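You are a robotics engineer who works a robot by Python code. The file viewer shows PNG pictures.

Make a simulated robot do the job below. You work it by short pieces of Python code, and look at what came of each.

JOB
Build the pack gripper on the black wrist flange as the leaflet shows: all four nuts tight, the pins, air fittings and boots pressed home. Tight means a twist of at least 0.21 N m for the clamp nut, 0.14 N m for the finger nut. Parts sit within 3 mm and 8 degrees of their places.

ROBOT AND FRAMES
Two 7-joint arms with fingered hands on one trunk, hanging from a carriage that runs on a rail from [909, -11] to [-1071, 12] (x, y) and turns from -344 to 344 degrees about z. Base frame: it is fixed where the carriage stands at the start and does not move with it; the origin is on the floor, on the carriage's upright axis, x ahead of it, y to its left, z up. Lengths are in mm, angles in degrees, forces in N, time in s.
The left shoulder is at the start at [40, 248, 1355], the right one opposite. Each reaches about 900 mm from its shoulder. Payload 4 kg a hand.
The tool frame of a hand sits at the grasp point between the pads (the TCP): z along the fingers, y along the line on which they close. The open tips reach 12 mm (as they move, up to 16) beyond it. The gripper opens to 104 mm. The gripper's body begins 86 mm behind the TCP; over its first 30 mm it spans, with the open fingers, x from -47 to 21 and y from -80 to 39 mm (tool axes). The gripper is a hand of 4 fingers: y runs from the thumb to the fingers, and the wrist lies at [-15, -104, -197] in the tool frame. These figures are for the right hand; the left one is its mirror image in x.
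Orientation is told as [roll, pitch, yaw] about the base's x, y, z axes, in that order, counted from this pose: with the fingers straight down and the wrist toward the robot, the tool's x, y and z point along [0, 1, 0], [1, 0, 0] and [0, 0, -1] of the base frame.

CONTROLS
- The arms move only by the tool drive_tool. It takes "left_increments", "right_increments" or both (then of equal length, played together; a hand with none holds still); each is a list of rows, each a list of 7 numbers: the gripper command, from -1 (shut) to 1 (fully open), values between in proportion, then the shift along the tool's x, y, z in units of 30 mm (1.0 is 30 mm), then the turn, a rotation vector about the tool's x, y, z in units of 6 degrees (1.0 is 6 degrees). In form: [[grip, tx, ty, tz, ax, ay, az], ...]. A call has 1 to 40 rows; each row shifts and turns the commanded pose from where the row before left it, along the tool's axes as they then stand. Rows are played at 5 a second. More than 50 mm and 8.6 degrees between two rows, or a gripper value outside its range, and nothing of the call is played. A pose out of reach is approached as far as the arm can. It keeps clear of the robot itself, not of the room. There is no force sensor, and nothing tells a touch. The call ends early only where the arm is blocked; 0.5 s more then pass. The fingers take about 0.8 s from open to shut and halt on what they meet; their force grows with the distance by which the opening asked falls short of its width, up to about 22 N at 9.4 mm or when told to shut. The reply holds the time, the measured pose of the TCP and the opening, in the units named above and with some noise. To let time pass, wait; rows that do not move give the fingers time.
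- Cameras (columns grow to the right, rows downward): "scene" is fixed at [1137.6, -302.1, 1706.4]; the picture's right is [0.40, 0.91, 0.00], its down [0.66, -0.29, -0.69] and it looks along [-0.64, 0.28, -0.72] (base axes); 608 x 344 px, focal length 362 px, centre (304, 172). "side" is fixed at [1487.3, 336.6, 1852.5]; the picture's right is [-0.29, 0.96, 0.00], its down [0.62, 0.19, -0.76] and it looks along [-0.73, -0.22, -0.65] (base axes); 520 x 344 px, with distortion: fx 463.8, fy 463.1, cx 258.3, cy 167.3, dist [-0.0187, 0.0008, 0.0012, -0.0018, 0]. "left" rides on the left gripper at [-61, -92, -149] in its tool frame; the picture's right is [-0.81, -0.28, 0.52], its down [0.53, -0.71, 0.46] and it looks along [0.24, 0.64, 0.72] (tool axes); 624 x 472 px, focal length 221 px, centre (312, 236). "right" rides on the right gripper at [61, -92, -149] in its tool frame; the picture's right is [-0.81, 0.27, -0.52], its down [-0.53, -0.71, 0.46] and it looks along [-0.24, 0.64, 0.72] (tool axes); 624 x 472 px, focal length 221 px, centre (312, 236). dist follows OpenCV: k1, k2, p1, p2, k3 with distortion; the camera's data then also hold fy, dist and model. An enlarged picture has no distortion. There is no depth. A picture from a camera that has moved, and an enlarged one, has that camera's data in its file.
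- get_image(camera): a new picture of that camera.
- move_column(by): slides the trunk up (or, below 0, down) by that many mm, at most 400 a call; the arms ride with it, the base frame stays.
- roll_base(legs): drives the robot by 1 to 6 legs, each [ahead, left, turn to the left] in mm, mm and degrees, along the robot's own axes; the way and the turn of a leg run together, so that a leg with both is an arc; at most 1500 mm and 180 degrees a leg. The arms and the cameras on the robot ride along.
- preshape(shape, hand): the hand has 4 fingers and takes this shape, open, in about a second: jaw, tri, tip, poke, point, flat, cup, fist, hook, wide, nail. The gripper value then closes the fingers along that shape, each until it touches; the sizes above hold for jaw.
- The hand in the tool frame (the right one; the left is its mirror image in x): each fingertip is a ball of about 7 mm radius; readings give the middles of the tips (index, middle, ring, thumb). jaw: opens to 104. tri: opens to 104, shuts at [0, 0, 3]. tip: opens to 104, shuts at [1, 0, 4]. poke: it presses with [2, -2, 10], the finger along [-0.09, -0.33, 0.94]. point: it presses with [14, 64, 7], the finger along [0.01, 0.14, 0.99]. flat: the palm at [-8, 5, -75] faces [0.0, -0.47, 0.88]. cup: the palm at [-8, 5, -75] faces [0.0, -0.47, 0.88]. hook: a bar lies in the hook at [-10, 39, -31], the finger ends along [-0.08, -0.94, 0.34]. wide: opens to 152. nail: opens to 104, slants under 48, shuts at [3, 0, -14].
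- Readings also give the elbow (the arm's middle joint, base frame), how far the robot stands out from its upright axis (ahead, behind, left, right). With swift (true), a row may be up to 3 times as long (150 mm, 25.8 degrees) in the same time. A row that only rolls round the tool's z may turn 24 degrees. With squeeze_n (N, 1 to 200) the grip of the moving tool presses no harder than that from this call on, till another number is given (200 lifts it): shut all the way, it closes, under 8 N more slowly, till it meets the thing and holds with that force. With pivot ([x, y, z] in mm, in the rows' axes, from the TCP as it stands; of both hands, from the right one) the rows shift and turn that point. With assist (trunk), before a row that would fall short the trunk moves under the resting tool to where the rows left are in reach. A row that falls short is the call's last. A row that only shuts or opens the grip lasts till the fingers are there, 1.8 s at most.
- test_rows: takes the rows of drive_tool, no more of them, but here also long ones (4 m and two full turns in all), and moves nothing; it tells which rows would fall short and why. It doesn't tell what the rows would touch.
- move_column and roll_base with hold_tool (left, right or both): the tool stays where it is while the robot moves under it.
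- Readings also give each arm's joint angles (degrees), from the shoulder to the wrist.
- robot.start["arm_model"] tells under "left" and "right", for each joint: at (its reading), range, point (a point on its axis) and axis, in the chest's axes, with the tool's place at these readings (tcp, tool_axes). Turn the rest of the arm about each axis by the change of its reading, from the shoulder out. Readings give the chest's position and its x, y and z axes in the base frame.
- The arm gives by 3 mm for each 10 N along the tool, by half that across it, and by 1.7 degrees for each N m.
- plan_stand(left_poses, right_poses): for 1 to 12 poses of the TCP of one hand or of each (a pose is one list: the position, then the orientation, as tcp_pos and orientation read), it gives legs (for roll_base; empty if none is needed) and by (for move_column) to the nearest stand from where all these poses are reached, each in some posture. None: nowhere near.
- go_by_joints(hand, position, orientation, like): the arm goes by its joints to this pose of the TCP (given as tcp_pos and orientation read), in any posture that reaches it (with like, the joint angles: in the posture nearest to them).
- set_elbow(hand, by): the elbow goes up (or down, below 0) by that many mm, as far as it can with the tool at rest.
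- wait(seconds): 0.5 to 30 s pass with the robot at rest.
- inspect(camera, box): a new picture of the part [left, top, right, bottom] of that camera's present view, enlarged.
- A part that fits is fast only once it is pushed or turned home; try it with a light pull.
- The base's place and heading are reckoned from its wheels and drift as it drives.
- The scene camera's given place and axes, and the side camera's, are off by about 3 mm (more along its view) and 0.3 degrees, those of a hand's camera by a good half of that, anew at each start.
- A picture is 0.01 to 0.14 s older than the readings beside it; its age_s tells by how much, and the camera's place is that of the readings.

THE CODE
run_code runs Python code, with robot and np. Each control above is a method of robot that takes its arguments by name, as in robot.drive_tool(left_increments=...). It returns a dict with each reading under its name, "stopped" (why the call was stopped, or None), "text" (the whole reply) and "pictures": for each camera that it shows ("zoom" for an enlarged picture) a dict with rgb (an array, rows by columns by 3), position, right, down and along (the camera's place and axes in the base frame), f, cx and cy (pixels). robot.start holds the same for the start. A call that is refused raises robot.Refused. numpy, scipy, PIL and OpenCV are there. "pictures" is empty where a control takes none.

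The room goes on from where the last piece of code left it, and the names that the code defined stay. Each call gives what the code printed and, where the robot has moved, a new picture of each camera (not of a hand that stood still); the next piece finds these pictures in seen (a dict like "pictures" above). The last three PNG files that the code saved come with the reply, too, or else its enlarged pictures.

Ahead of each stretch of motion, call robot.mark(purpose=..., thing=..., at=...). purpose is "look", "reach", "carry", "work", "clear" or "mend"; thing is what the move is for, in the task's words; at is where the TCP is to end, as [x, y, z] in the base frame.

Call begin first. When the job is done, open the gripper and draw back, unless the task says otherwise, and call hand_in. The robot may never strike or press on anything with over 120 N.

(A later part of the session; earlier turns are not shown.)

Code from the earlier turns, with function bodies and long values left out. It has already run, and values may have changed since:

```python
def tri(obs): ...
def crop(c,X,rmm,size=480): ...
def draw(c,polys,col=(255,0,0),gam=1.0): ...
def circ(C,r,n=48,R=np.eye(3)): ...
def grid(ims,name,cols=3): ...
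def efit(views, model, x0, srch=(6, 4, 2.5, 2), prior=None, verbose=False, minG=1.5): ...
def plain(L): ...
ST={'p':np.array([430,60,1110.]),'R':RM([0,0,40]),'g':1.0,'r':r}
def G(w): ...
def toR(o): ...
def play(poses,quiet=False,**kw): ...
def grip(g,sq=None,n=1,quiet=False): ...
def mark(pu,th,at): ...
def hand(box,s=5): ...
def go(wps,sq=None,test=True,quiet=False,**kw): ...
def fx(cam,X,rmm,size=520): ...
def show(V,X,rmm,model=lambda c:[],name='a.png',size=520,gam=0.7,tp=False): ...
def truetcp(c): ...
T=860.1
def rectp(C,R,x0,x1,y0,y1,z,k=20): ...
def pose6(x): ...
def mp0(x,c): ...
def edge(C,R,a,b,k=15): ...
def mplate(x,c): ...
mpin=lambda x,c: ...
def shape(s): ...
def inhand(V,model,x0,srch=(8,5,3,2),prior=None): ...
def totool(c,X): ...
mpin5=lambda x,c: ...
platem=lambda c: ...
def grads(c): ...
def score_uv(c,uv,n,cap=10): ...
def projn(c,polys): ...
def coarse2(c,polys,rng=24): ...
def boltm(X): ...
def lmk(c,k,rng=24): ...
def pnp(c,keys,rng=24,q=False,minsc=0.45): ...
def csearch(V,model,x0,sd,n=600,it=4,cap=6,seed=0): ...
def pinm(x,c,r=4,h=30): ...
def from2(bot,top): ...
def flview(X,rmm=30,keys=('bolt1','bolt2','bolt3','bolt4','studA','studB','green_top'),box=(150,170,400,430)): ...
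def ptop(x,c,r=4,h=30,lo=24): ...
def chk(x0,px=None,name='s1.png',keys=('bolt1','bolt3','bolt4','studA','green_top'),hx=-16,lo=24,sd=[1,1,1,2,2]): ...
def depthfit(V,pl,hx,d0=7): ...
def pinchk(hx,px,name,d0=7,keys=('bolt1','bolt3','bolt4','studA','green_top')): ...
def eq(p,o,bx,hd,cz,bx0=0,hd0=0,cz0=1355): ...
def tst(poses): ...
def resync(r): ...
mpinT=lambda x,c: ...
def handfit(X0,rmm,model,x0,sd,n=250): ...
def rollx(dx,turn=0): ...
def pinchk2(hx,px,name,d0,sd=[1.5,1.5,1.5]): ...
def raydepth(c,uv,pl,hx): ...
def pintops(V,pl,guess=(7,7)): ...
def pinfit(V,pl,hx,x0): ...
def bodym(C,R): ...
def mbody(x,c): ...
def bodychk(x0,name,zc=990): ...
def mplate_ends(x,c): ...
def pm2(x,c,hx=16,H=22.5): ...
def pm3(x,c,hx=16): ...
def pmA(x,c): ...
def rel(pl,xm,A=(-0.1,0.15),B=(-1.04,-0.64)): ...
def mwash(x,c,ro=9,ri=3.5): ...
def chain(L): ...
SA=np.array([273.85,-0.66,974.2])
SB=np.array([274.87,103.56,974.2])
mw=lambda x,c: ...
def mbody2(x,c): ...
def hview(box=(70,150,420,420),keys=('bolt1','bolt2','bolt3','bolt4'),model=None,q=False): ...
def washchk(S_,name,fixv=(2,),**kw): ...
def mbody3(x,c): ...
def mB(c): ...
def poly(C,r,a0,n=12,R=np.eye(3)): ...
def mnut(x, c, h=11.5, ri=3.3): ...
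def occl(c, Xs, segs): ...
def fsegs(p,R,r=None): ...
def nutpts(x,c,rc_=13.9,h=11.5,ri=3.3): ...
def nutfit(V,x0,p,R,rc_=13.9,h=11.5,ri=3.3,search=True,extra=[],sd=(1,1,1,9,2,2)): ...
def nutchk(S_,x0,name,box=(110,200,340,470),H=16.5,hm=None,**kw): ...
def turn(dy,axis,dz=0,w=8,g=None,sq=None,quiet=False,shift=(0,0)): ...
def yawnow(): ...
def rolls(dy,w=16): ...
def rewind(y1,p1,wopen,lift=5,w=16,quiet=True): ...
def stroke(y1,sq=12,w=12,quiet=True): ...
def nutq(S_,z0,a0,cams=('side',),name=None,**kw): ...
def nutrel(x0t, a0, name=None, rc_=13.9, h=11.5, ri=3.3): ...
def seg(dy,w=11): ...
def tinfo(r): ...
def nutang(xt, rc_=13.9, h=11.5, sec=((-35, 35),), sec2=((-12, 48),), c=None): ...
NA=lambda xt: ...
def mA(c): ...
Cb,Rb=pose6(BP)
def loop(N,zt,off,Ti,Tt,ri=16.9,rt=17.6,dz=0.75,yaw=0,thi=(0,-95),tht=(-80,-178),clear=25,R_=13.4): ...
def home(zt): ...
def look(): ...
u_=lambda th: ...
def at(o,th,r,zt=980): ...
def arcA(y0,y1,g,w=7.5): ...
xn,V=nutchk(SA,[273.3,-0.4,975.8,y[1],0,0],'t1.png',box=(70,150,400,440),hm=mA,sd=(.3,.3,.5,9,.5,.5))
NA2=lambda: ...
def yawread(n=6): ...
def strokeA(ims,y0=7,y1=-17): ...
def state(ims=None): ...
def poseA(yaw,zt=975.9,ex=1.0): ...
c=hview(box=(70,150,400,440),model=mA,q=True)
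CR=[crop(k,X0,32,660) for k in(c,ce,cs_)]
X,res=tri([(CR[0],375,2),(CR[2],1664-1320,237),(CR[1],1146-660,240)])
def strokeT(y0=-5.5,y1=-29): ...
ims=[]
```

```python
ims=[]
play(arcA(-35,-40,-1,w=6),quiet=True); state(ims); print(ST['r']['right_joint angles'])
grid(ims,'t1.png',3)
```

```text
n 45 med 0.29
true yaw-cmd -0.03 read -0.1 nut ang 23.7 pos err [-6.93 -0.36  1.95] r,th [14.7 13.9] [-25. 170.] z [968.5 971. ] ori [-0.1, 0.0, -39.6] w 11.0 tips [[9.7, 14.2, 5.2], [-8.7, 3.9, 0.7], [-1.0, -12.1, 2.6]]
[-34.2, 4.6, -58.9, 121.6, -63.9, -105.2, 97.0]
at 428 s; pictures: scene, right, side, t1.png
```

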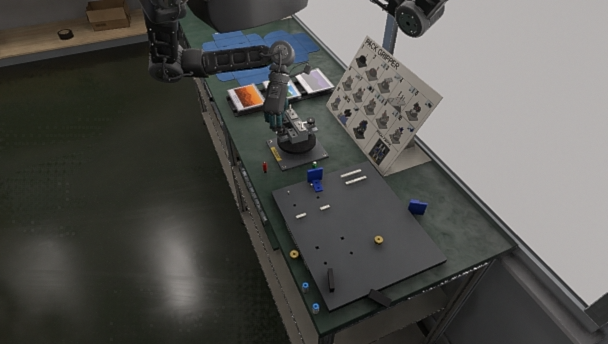

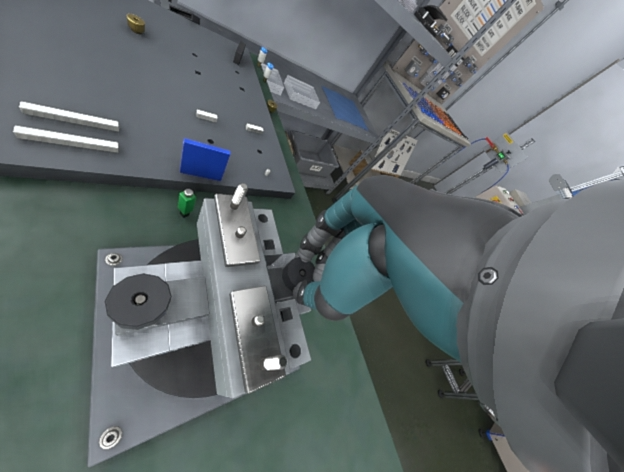

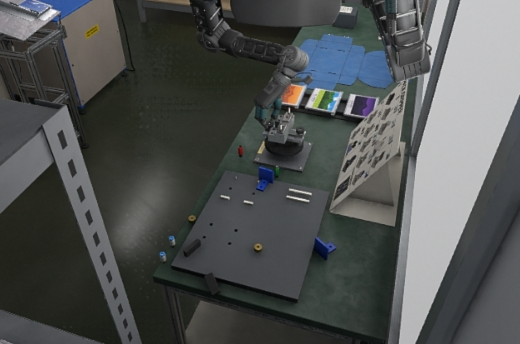

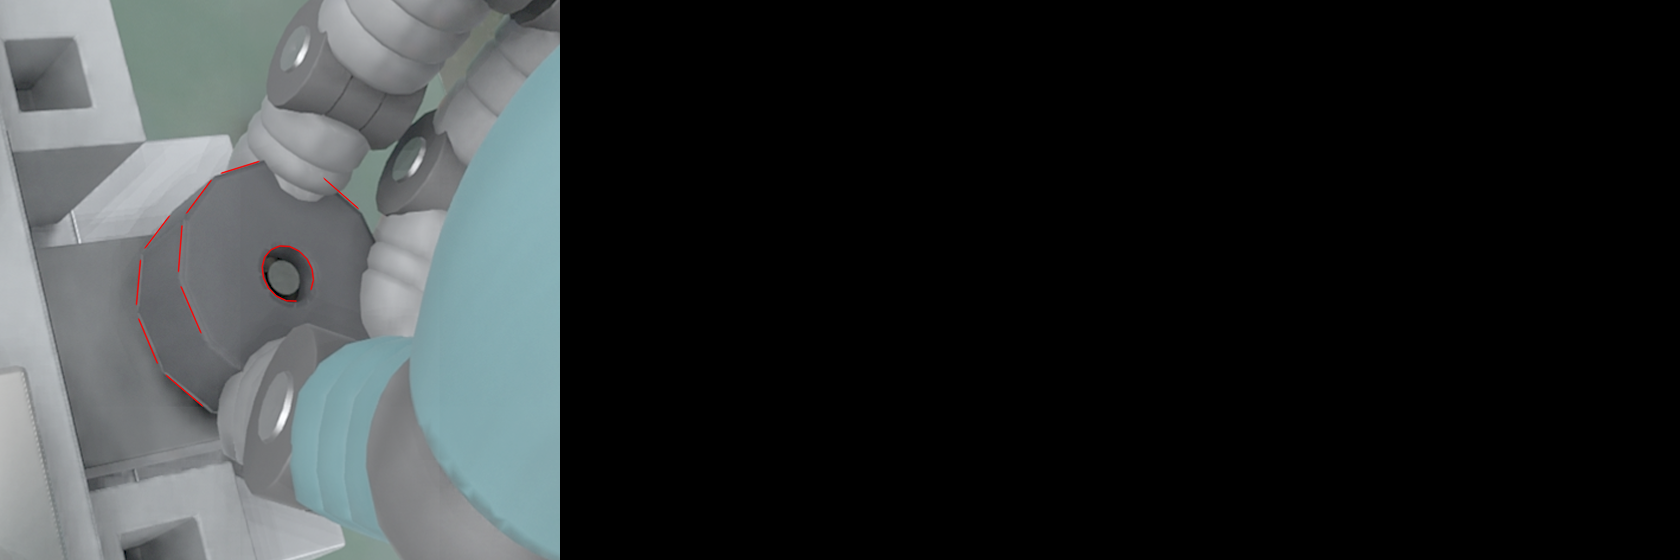

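```python
p=ST['p'].copy(); mark('clear','clamp nut',p+[0,-4,20])
play([(p+[0,-1,1],toR(-39.5),G(15)),(p+[1,-2.5,4],toR(-38),G(22)),(p+[1,-3,10],toR(-33),G(28)),(p+[1,-3,17],toR(-26),G(30)),(p+[1,-3,21],toR(-20),G(32))],quiet=True,squeeze_n=200)
ims=[]; state(ims)
y=nutq(SA,976.0,28,name='t3.png'); yB=nutq(SB,976.0,21)
grid(ims,'t2.png',3)
```

```text
n 58 med 0.38
true yaw-cmd -0.31 read -0.3 nut ang 24.5 pos err [-3.31  1.69  2.5 ] r,th [26.4 21.8] [-11. 172.] z [992.  992.3] ori [0.2, -0.1, -20.3] w 31.5 tips [[9.3, 23.3, 3.4], [-9.0, 23.4, 4.4], [0.3, -24.1, 2.8]]
nut z,ang [976.41  25.19]
nut z,ang [976.07  20.27]
at 429 s; pictures: scene, right, side, t3.png, t2.png
```

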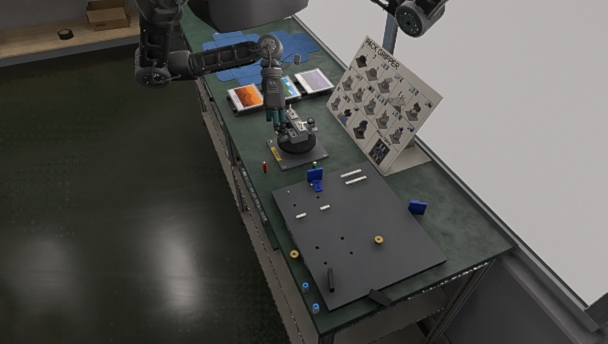

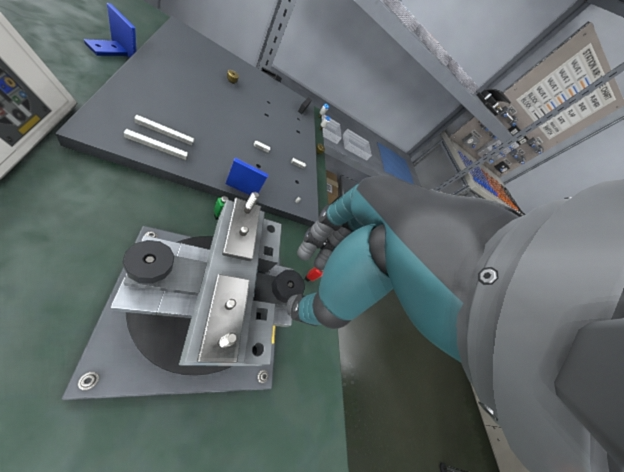

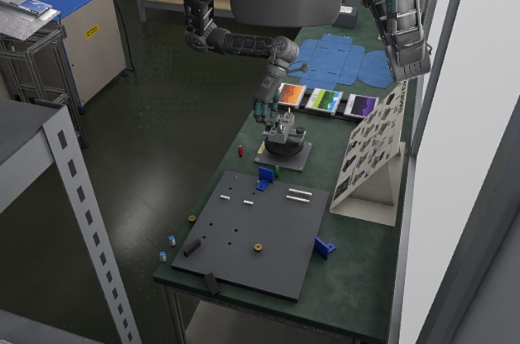

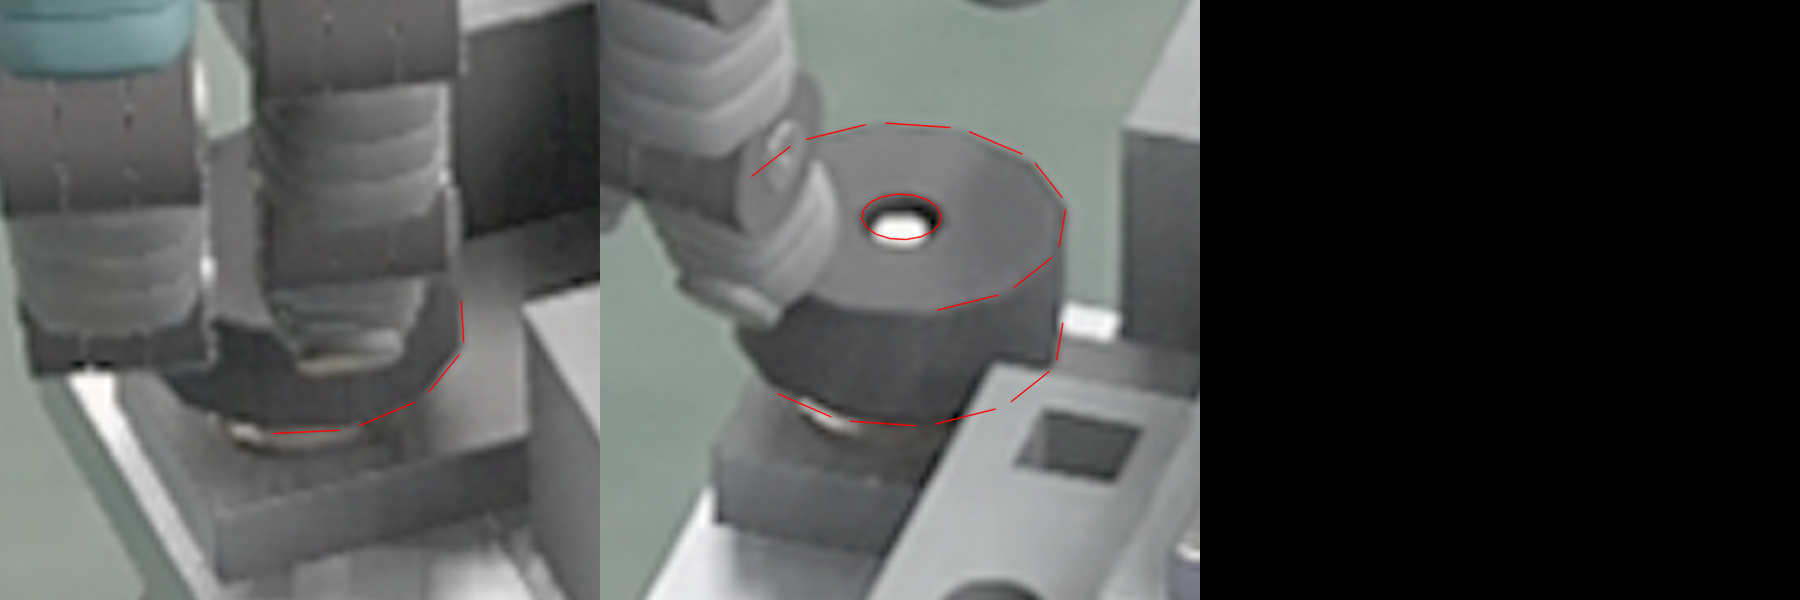

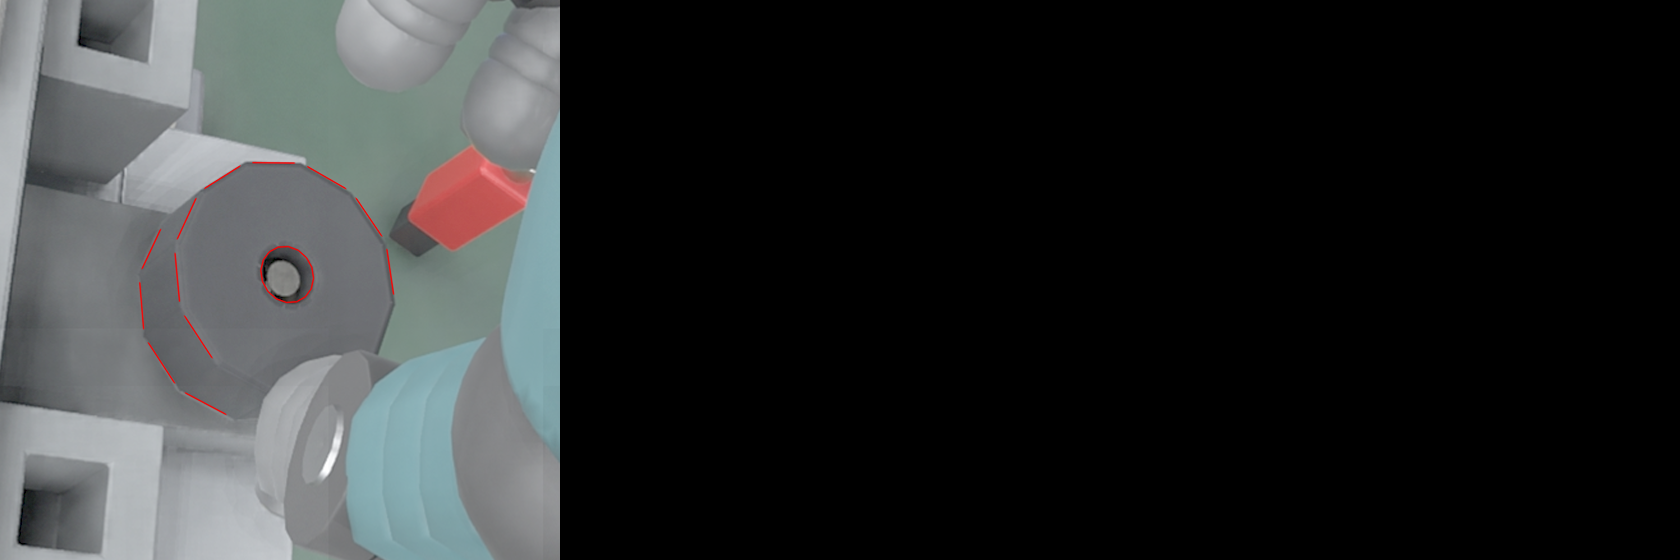

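```python
offA=np.array([3.5,-2.6,-2.4])
p,Rr=poseA(-9); mark('work','clamp nut',p)
go([(p+[0,0,9],Rr,G(30)),(p,Rr,G(29))],v=5,blend=2,quiet=True)
grip(-1,200,n=5,quiet=True); ims=[]; state(ims)
for yy in(-14,-19,-23):
    play([poseA(yy)+(-1,)],quiet=True); state(ims)
grid(ims,'t1.png',4)
```

```text
n 39 med 0.41
true yaw-cmd -0.33 read -0.4 nut ang 25.1 pos err [-3.22  2.04  2.48] r,th [18.1 16.9] [ 15. 173.] z [970.6 971.4] ori [0.0, -0.3, -8.9] w 17.8 tips [[8.8, 16.2, 3.9], [-8.5, 14.8, 3.3], [0.9, -17.3, 2.8]]
n 34 med 0.34
true yaw-cmd -0.23 read -0.3 nut ang 25.8 pos err [-3.43  2.6   2.67] r,th [18.7 17.4] [ 17. 173.] z [971.2 972.9] ori [0.1, -0.3, -13.8] w 16.5 tips [[10.5, 16.0, 3.5], [-7.5, 15.5, 3.7], [-1.2, -17.3, 1.6]]
n 43 med 0.27
true yaw-cmd 0.12 read 0.1 nut ang 24.6 pos err [-3.12  3.09  2.66] r,th [19.1 17.7] [ 14. 170.] z [971.2 972.7] ori [0.2, -0.4, -18.4] w 16.3 tips [[10.5, 16.0, 3.5], [-9.0, 15.1, 3.3], [-2.1, -17.7, 1.7]]
n 45 med 0.31
true yaw-cmd -0.11 read -0.2 nut ang 24.7 pos err [-3.3   2.68  2.58] r,th [17.9 17.8] [  3. 167.] z [970.1 972.7] ori [0.2, -0.3, -22.7] w 16.3 tips [[8.5, 16.0, 4.5], [-9.2, 13.9, 3.1], [-2.1, -17.7, 1.7]]
at 435 s; pictures: scene, right, side
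```

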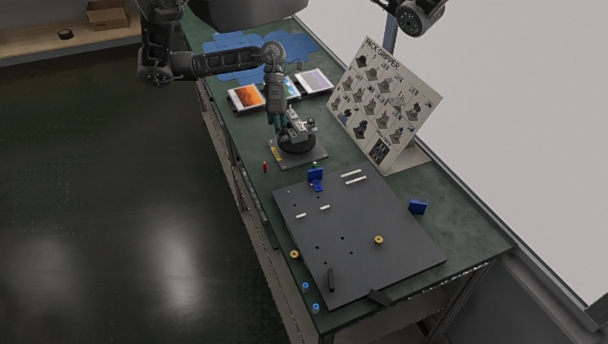

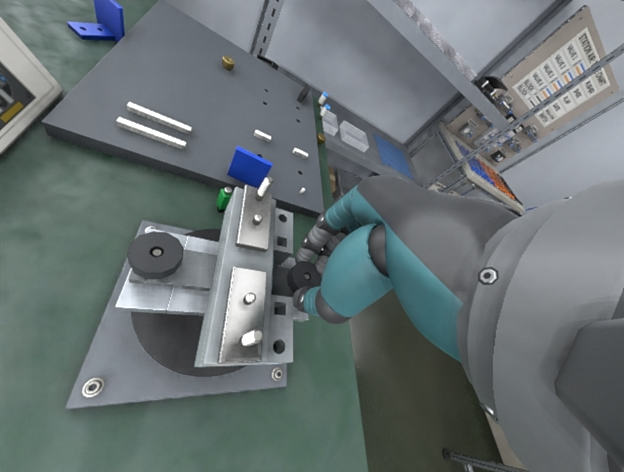

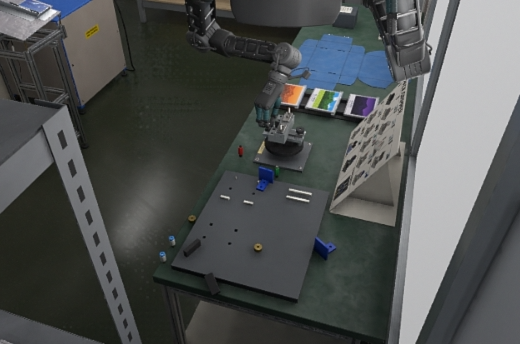

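```python
ims=[]
for yy in(-28,-32):
    play([poseA(yy)+(-1,)],quiet=True); state(ims)
    if ST['r']['right_grip_width']<14: break
grid(ims,'t2.png',3)
```

```text
n 44 med 0.27
true yaw-cmd -0.02 read -0.1 nut ang 24.1 pos err [-3.22  2.21  2.32] r,th [17.3 16.8] [ -5. 164.] z [970.5 972.1] ori [0.4, -0.3, -27.6] w 16.3 tips [[7.8, 15.6, 3.9], [-9.2, 13.9, 3.1], [-2.3, -16.9, 2.0]]
n 36 med 0.23
true yaw-cmd -0.29 read -0.4 nut ang 22.5 pos err [-6.3  -0.43  2.42] r,th [14.3 14.9] [-16. 166.] z [969.2 971.6] ori [-0.2, -0.3, -31.9] w 11.3 tips [[8.9, 14.5, 5.2], [-9.8, 5.8, 0.2], [0.6, -13.4, 2.6]]
at 436 s; pictures: scene, right, side, t2.png
```

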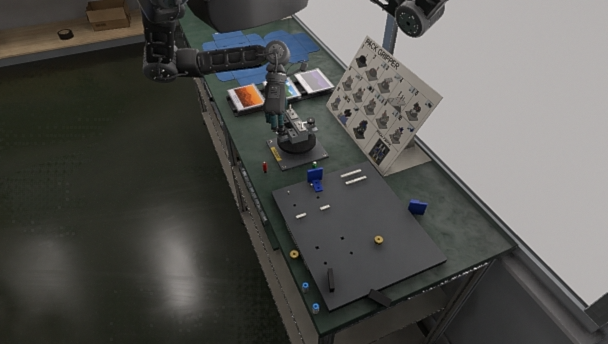

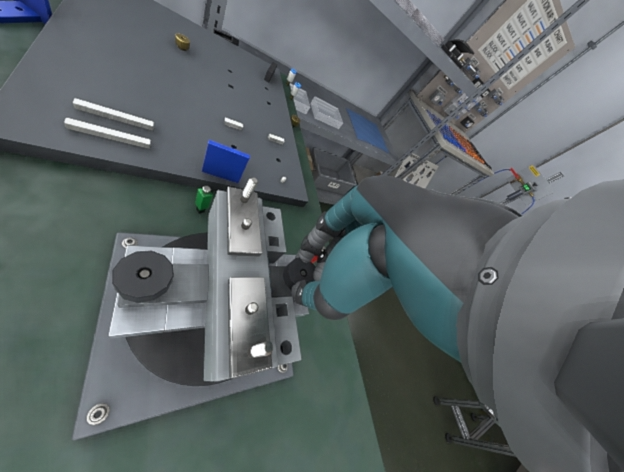

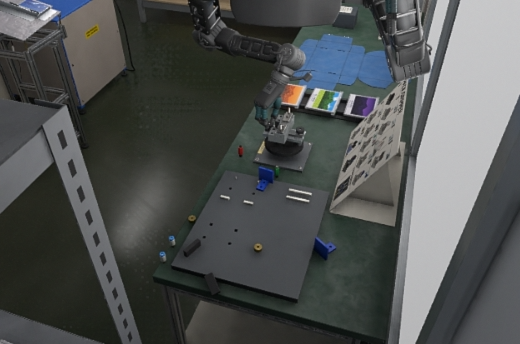

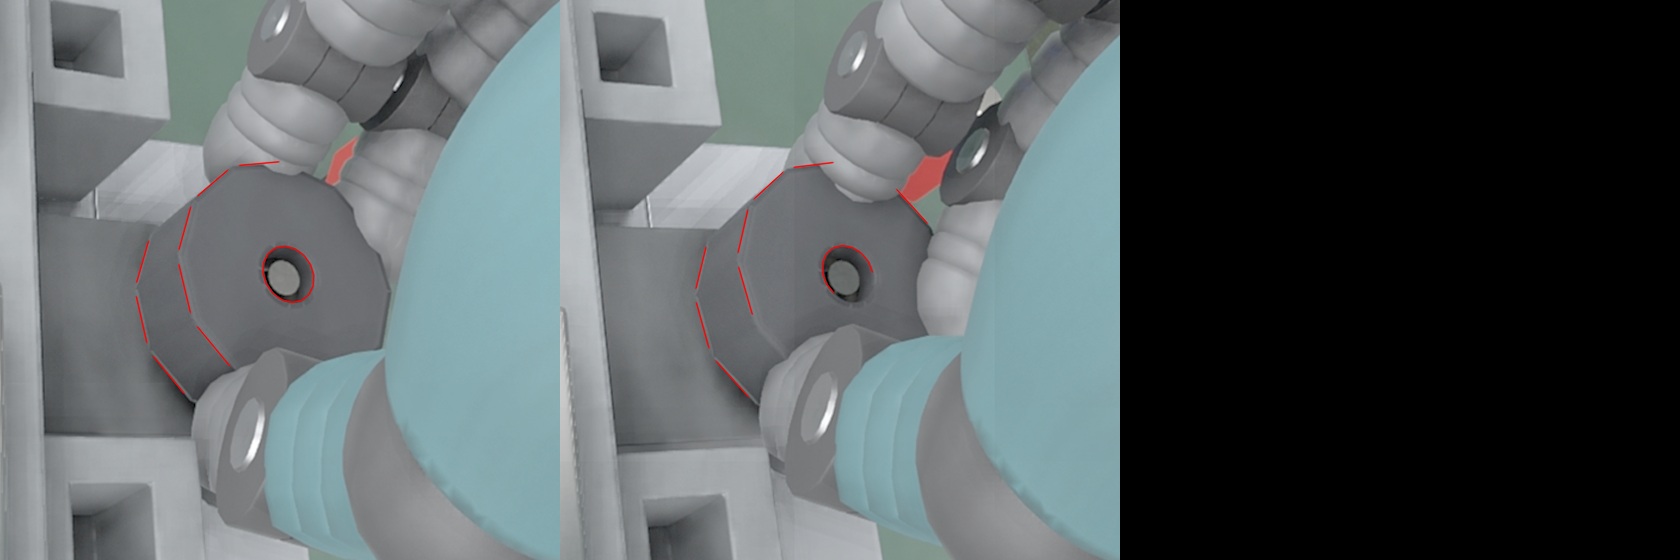

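```python
p=ST['p'].copy(); mark('clear','clamp nut',p+[0,-4,30])
play([(p+[0,-1,1],toR(-31.5),G(15)),(p+[1,-2.5,4],toR(-30),G(22)),(p+[1,-3,10],toR(-26),G(28)),(p+[1,-4,20],toR(-20),G(30)),(p+[1,-5,28],toR(-14),G(32))],squeeze_n=200)
cA=hview(box=(70,150,420,440),model=mA)
Xr=np.array([325,-80,885.]);Xg=np.array([398.4,61.4,885.])
Vr=[cA,fx('scene',Xr,45),fx('side',Xr,45)];Vg=[cA,fx('scene',Xg,45),fx('side',Xg,45)]
CR=[crop(c,Xr,30,600) for c in Vr]+[crop(c,Xg,30,600) for c in Vg]
grid([draw(k,[],gam=0.6) for k in CR],'t1.png',3)
```

```text
t 437.5 tcp [273.9, -6.4, 1002.1] [0.0, -0.2, -14.3] err [-3.4  2.4  2.2] w 33.4 | q [-33.5, 15.3, -63.2, 132.1, -61.0, -96.5, 78.7] elbow [62.8, -330.2, 1155.6]
   tips [[9.1, 23.8, 4.6], [-9.1, 23.1, 4.5], [-26.0, -7.5, -56.0], [1.0, -24.3, 1.7]] chest [110.9, -1.4, 1427.8] stopped: None
hview [-1.14 -0.73 -0.12  0.04 -0.12 -0.02] ['bolt1', 'bolt2', 'bolt3', 'bolt4'] 0.19
at 437 s; pictures: scene, right, side, t1.png
```

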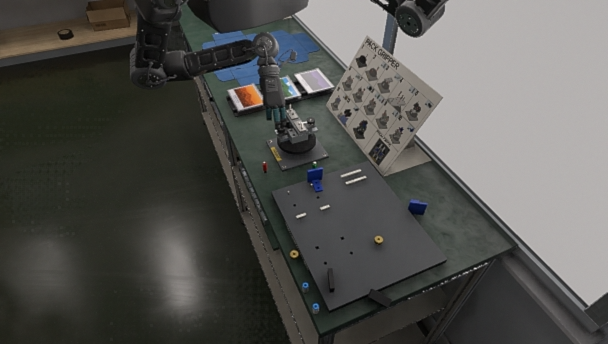

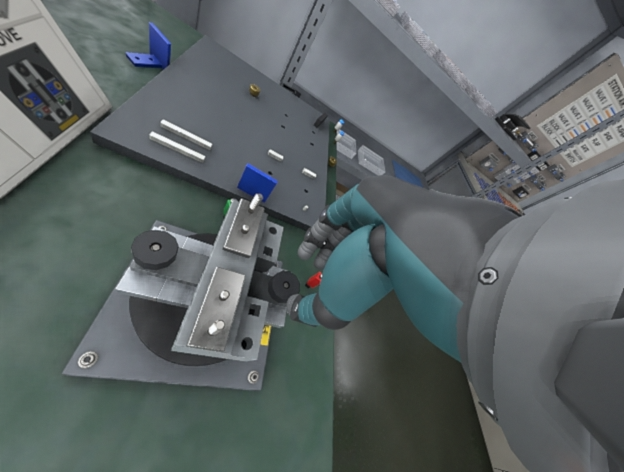

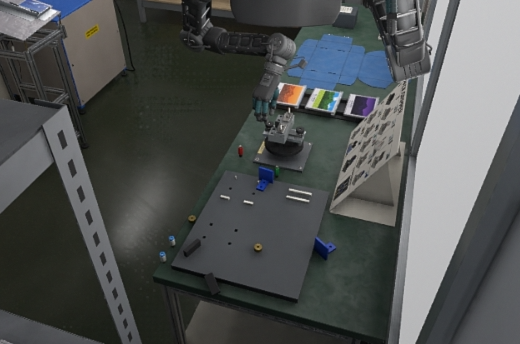

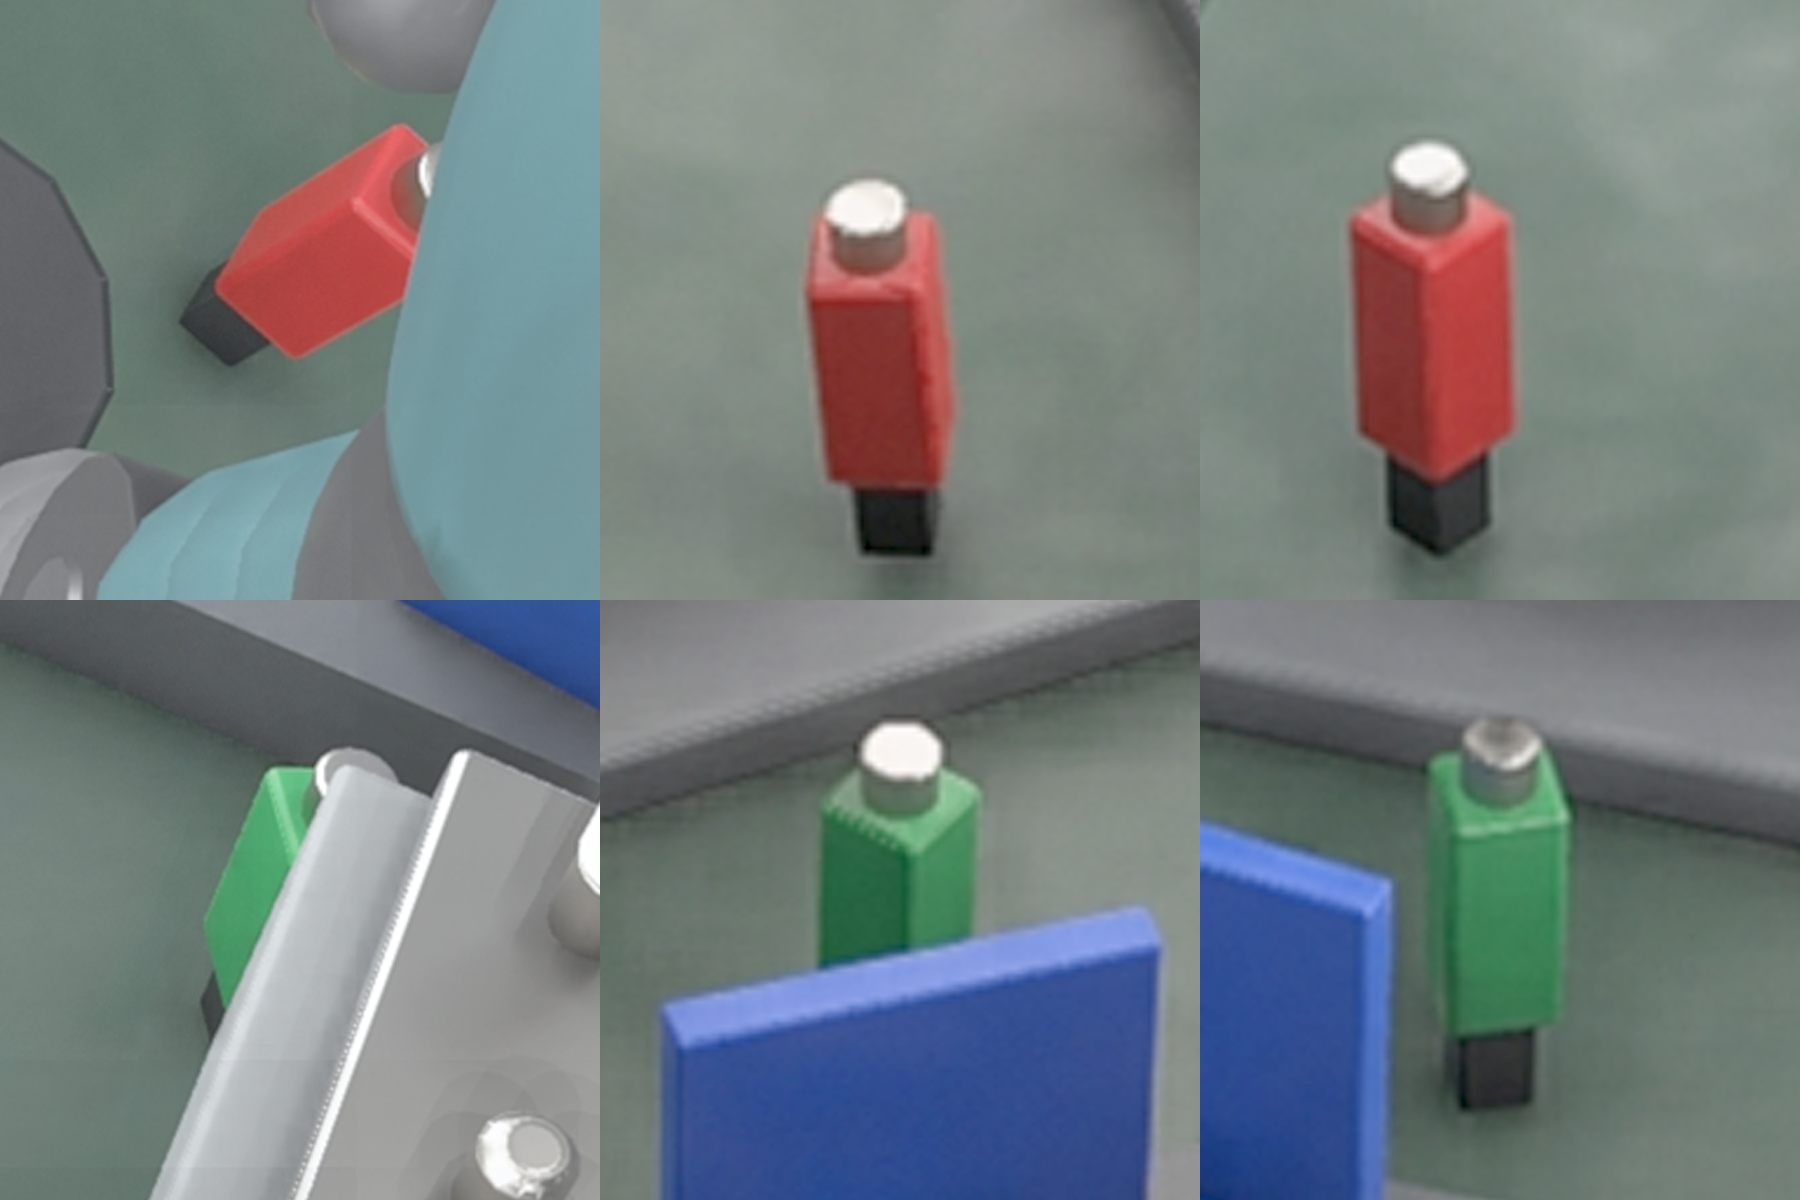

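```python
def boxedges(C,R,hw,z0,z1,c,top=True,bot=True,hy=None,inset=0.12):
    # visible edges of an upright box
    hy=hy or hw; Q=np.array([[hw,hy],[-hw,hy],[-hw,-hy],[hw,-hy]],float); v=R.T@(c['position']-C); L=[]
    fv=[(np.array(n)@(v[:2]-(Q[i]+Q[(i+1)%4])/2))>0 for i,n in enumerate(([0,1],[-1,0],[0,-1],[1,0]))]
    def e(a,b,n): a=np.array(a,float);b=np.array(b,float); return (C+np.array([a+(b-a)*inset,b-(b-a)*inset])@R.T,n)
    for i in range(4):
        a,b=Q[i],Q[(i+1)%4]
        if top and (fv[i] or top==2): L.append(e([*a,z1],[*b,z1],5))
        if bot and fv[i]: L.append(e([*a,z0],[*b,z0],5))
        if fv[i]!=fv[i-1]: L.append(e([*a,z0],[*a,z1],10))
    return L
SD=dict(f=4.0,hf=12,b=6,hb=28,r=4,hc=6)
def msens(x,c,D=None,foot=True):
    D=D or SD; C,R=pose6(x); z1=D['hf'];z2=z1+D['hb'];z3=z2+D['hc']
    L=boxedges(C,R,D['b'],z1,z2,c)+[circ(C+R[:,2]*z3,D['r']-0.3,20,R)]
    if foot: L+=boxedges(C,R,D['f'],0,z1*0.6,c,top=False)
    return L
Xt,_=tri([(CR[1],866-600,205),(CR[2],1429-1200,166)]); print(Xt)
x0=np.array([Xt[0],Xt[1],T,0,0,-30.])
def frozen(model,x0,V):
    return model
best=None
for yw in range(-45,45,10):
    x=[Xt[0],Xt[1],T,0,0,yw]; s=np.mean([score_uv(c,*projn(c,msens(x,c)),cap=6).mean() for c in Vr[1:]])
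    if best is None or s>best[0]: best=(s,x)
print(best)
fullD=lambda y:dict(f=y[3],hf=y[4],b=y[5],hb=y[6],r=4,hc=y[7])
y=efit(Vr[1:],lambda y,c:msens([y[0],y[1],T,0,0,y[2]],c,fullD(y)),[best[1][0],best[1][1],best[1][5],4,12,6,28,6],(6,4,3,2),verbose=True);print(y)
xr=np.array([y[0],y[1],T,0,0,y[2]]); SD=fullD(y)
Xt,_=tri([(CR[4],901-600,748-600),(CR[5],1500-1200,740-600)]); print(Xt)
yg=csearch(Vg[1:],lambda y,c:msens([y[0],y[1],T,0,0,y[2]],c),[Xt[0],Xt[1],20],[.3,.3,6],n=100)
yg=efit(Vg[1:],lambda y,c:msens([y[0],y[1],T,0,0,y[2]],c),yg,(4,3,2),verbose=True);print(yg); xg=np.array([yg[0],yg[1],T,0,0,yg[2]])
grid([draw(k,plain(msens(xr if i<3 else xg,k)),gam=0.6,col=(0,255,255)) for i,k in enumerate(CR)],'t2.png',3)
```

```text
[332.24 -84.38 906.34]
(np.float64(0.9805056425259452), [np.float64(332.2447413884464), np.float64(-84.37927804785022), 860.1, 0, 0, -25])
n 176 med 0.21
[332.25 -84.5  -28.61   3.6   12.31   5.53  27.08   6.55]
[398.52  61.   906.19]
n 141 med 0.35
[398.62  61.    31.38]
at 437 s; pictures: t2.png
```

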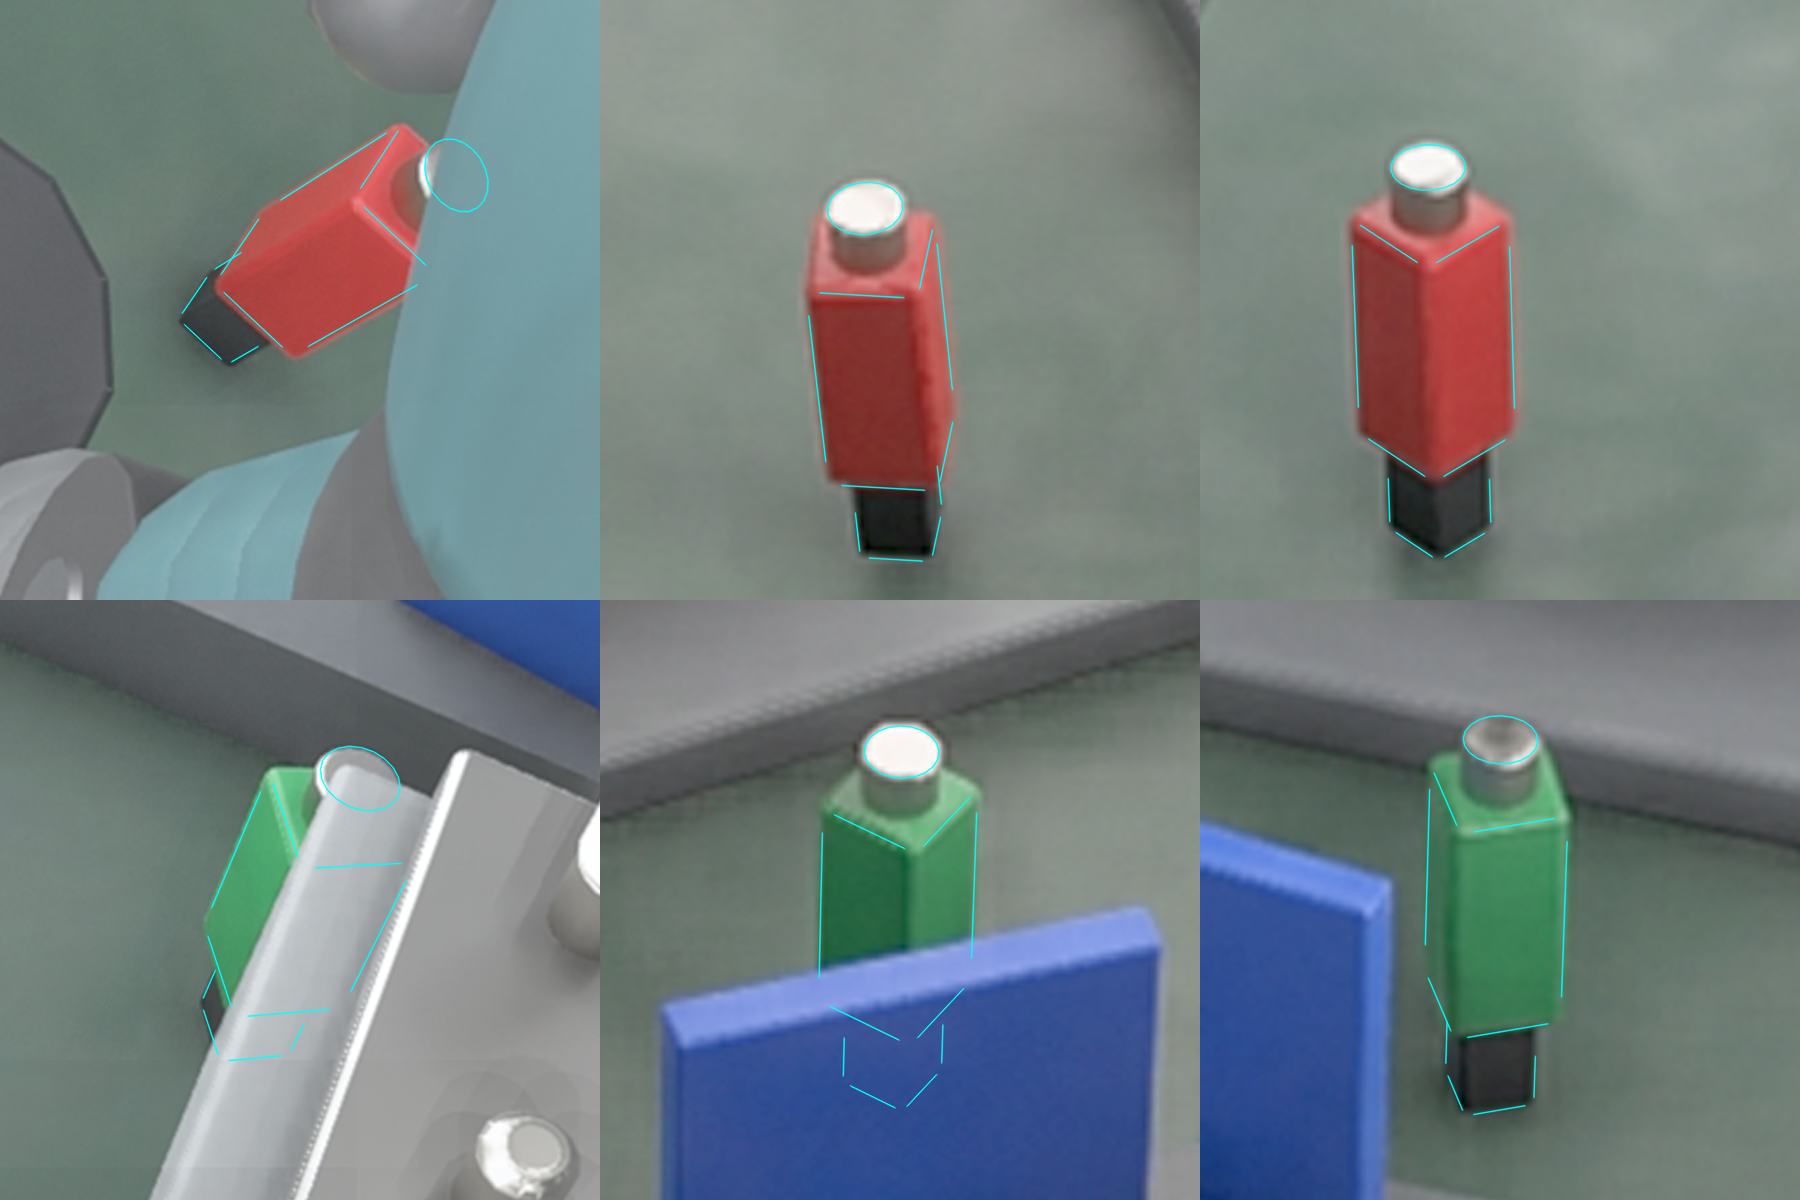

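```python
def sync(c):
    p_,R_=truetcp(c); print('sync by',p_-ST['p']); ST['p']=p_.copy()
sync(cA)
ys=xr[5]+90; PIN=np.array([0.6,-0.8,3.3])
def over(X,yaw,dz=0): return np.asarray(X,float)-toR(yaw)@PIN+[0,0,dz]
Gr=np.r_[xr[:2],T+33]
mark('reach','red sensor',over(Gr,ys))
go([(ST['p']+[25,-45,0],20,G(50)),(over(Gr,ys,55),ys,G(70))],v=30,quiet=True)
shape('tip')
go([(over(Gr,ys,22),ys,G(28))],v=12); 
X=Gr+[0,0,5]
V=[pnp(hand([130,110,440,420],6),('bolt1','bolt3','bolt2','green_top','hole1','hole2')),fx('scene',X,45),fx('side',X,45)]
y=efit(V,lambda y,c:msens([y[0],y[1],T,0,0,y[2]],c),xr[[0,1,5]],(4,3,2),verbose=True);print(y)
print('true',truetcp(V[0])[0],'cmd',ST['p'],'in tool',totool(V[0],Gr))
show(V,X,35,lambda c:msens([y[0],y[1],T,0,0,y[2]],c),name='t1.png',tp=True,size=600,gam=0.55)
```

```text
sync by [-3.91  2.03  2.53]
right hand would fall short: row 7 (row 7: joint 4 at its end (1 is at the shoulder); short by 10.0 mm and 7.0 degrees; another posture of the arm reaches the last pose; with assist the robot looks for a place from which the rows are in reach)
right fingertips at the last pose, as now bent (base frame): [[337.0, -60.0, 947.0], [352.0, -68.0, 947.0], [352.0, -102.0, 1007.0], [321.0, -105.0, 949.0]]
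Traceback (most recent call last):
  File "code178", line 8, in <module>
    go([(ST['p']+[25,-45,0],20,G(50)),(over(Gr,ys,55),ys,G(70))],v=30,quiet=True)
    ~~^^^^^^^^^^^^^^^^^^^^^^^^^^^^^^^^^^^^^^^^^^^^^^^^^^^^^^^^^^^^^^^^^^^^^^^^^^^
  File "code20", line 6, in go
    if 'every row is in reach' not in t['text']: print(t['text']); raise RuntimeError('test')
                                                                   ^^^^^^^^^^^^^^^^^^^^^^^^^^
RuntimeError: test
at 437 s; pictures: scene, side
```

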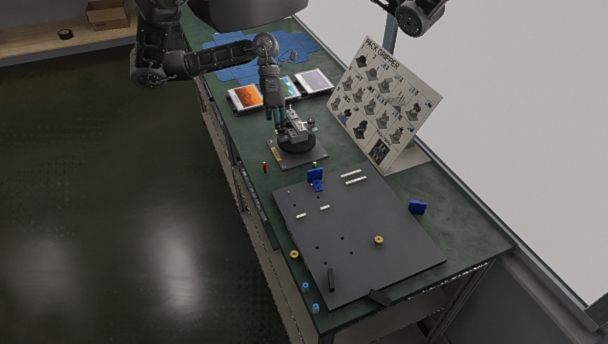

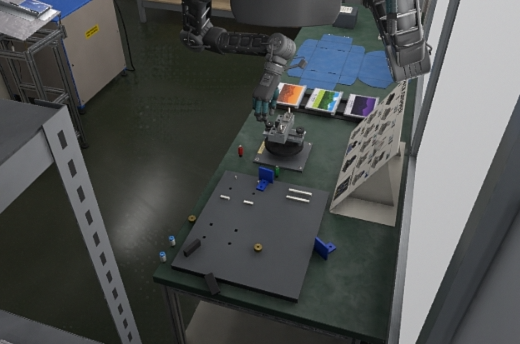

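```python
r=robot.move_column(by=55); resync(r)
go([(ST['p']+[22,-35,-25],12,G(50)),(over(Gr,ys,55),ys,G(70))],v=30,quiet=True)
shape('tip')
go([(over(Gr,ys,22),ys,G(28))],v=12); 
X=Gr+[0,0,5]
V=[pnp(hand([130,110,440,420],6),('bolt1','bolt3','bolt2','green_top','hole1','hole2')),fx('scene',X,45),fx('side',X,45)]
y=efit(V,lambda y,c:msens([y[0],y[1],T,0,0,y[2]],c),xr[[0,1,5]],(4,3,2),verbose=True);print(y)
print('true',truetcp(V[0])[0],'cmd',ST['p'],'in tool',totool(V[0],Gr))
show(V,X,35,lambda c:msens([y[0],y[1],T,0,0,y[2]],c),name='t1.png',tp=True,size=600,gam=0.55)
```

```text
ridden cmd [ 273.66   -6.82 1059.13] [  0.   0. -14.]
t 438.7 tcp [274.0, -6.9, 1057.2] [-0.1, -0.2, -14.3] err [ 0.2 -0.  -1. ] w 33.4 | q [-33.1, 15.7, -63.5, 132.0, -60.7, -96.8, 79.1] elbow [66.8, -330.7, 1207.7]
   tips [[9.1, 23.8, 4.6], [-9.1, 23.1, 4.5], [-26.0, -7.5, -56.0], [0.8, -23.9, 3.4]] chest [111.2, -1.4, 1484.5] stopped: None
   base [111.6, 0.7, 14.2] stands out [743.0, 198.0, 378.0, 388.0] left elbow [357.6, 384.4, 1362.9]
t 442.5 tcp [334.5, -85.6, 951.7] [-0.2, -0.2, 60.8] err [ 1.3 -1.5  0.3] w 93.2 | q [-9.2, 61.0, -63.2, 128.3, -9.8, -36.8, 40.5] elbow [260.9, -497.4, 1303.9]
   tips [[0.0, 58.0, 2.4], [-9.2, -4.0, -43.0], [-26.0, -7.5, -56.0], [-0.2, -58.9, 1.4]] chest [111.6, -0.9, 1484.5] stopped: None
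t 444.0 tcp [332.9, -84.2, 918.2] [-0.2, -0.2, 60.8] err [-0.3 -0.1 -0.2] w 37.4 | q [-9.7, 57.5, -63.3, 121.8, -11.7, -33.2, 40.6] elbow [254.7, -489.6, 1288.3]
   tips [[-0.6, 23.9, 4.1], [-8.9, -3.7, -47.4], [-24.6, -6.7, -55.4], [0.3, -26.6, 3.2]] chest [111.6, -0.9, 1484.5] stopped: None
pnp [-0.33 -0.77 -0.33  0.    0.01 -0.03] {'bolt1': ([-0.6, 0.1], 0.85), 'green_top': ([0.5, 0.1], 1.0)}
n 258 med 0.42
[331.86 -84.62 -24.6 ]
true [332.8  -84.83 917.71] cmd [333.16 -84.08 918.4 ] in tool [ 0.72 -0.07 24.61]
at 444 s; pictures: scene, right, left, side, t1.png
```

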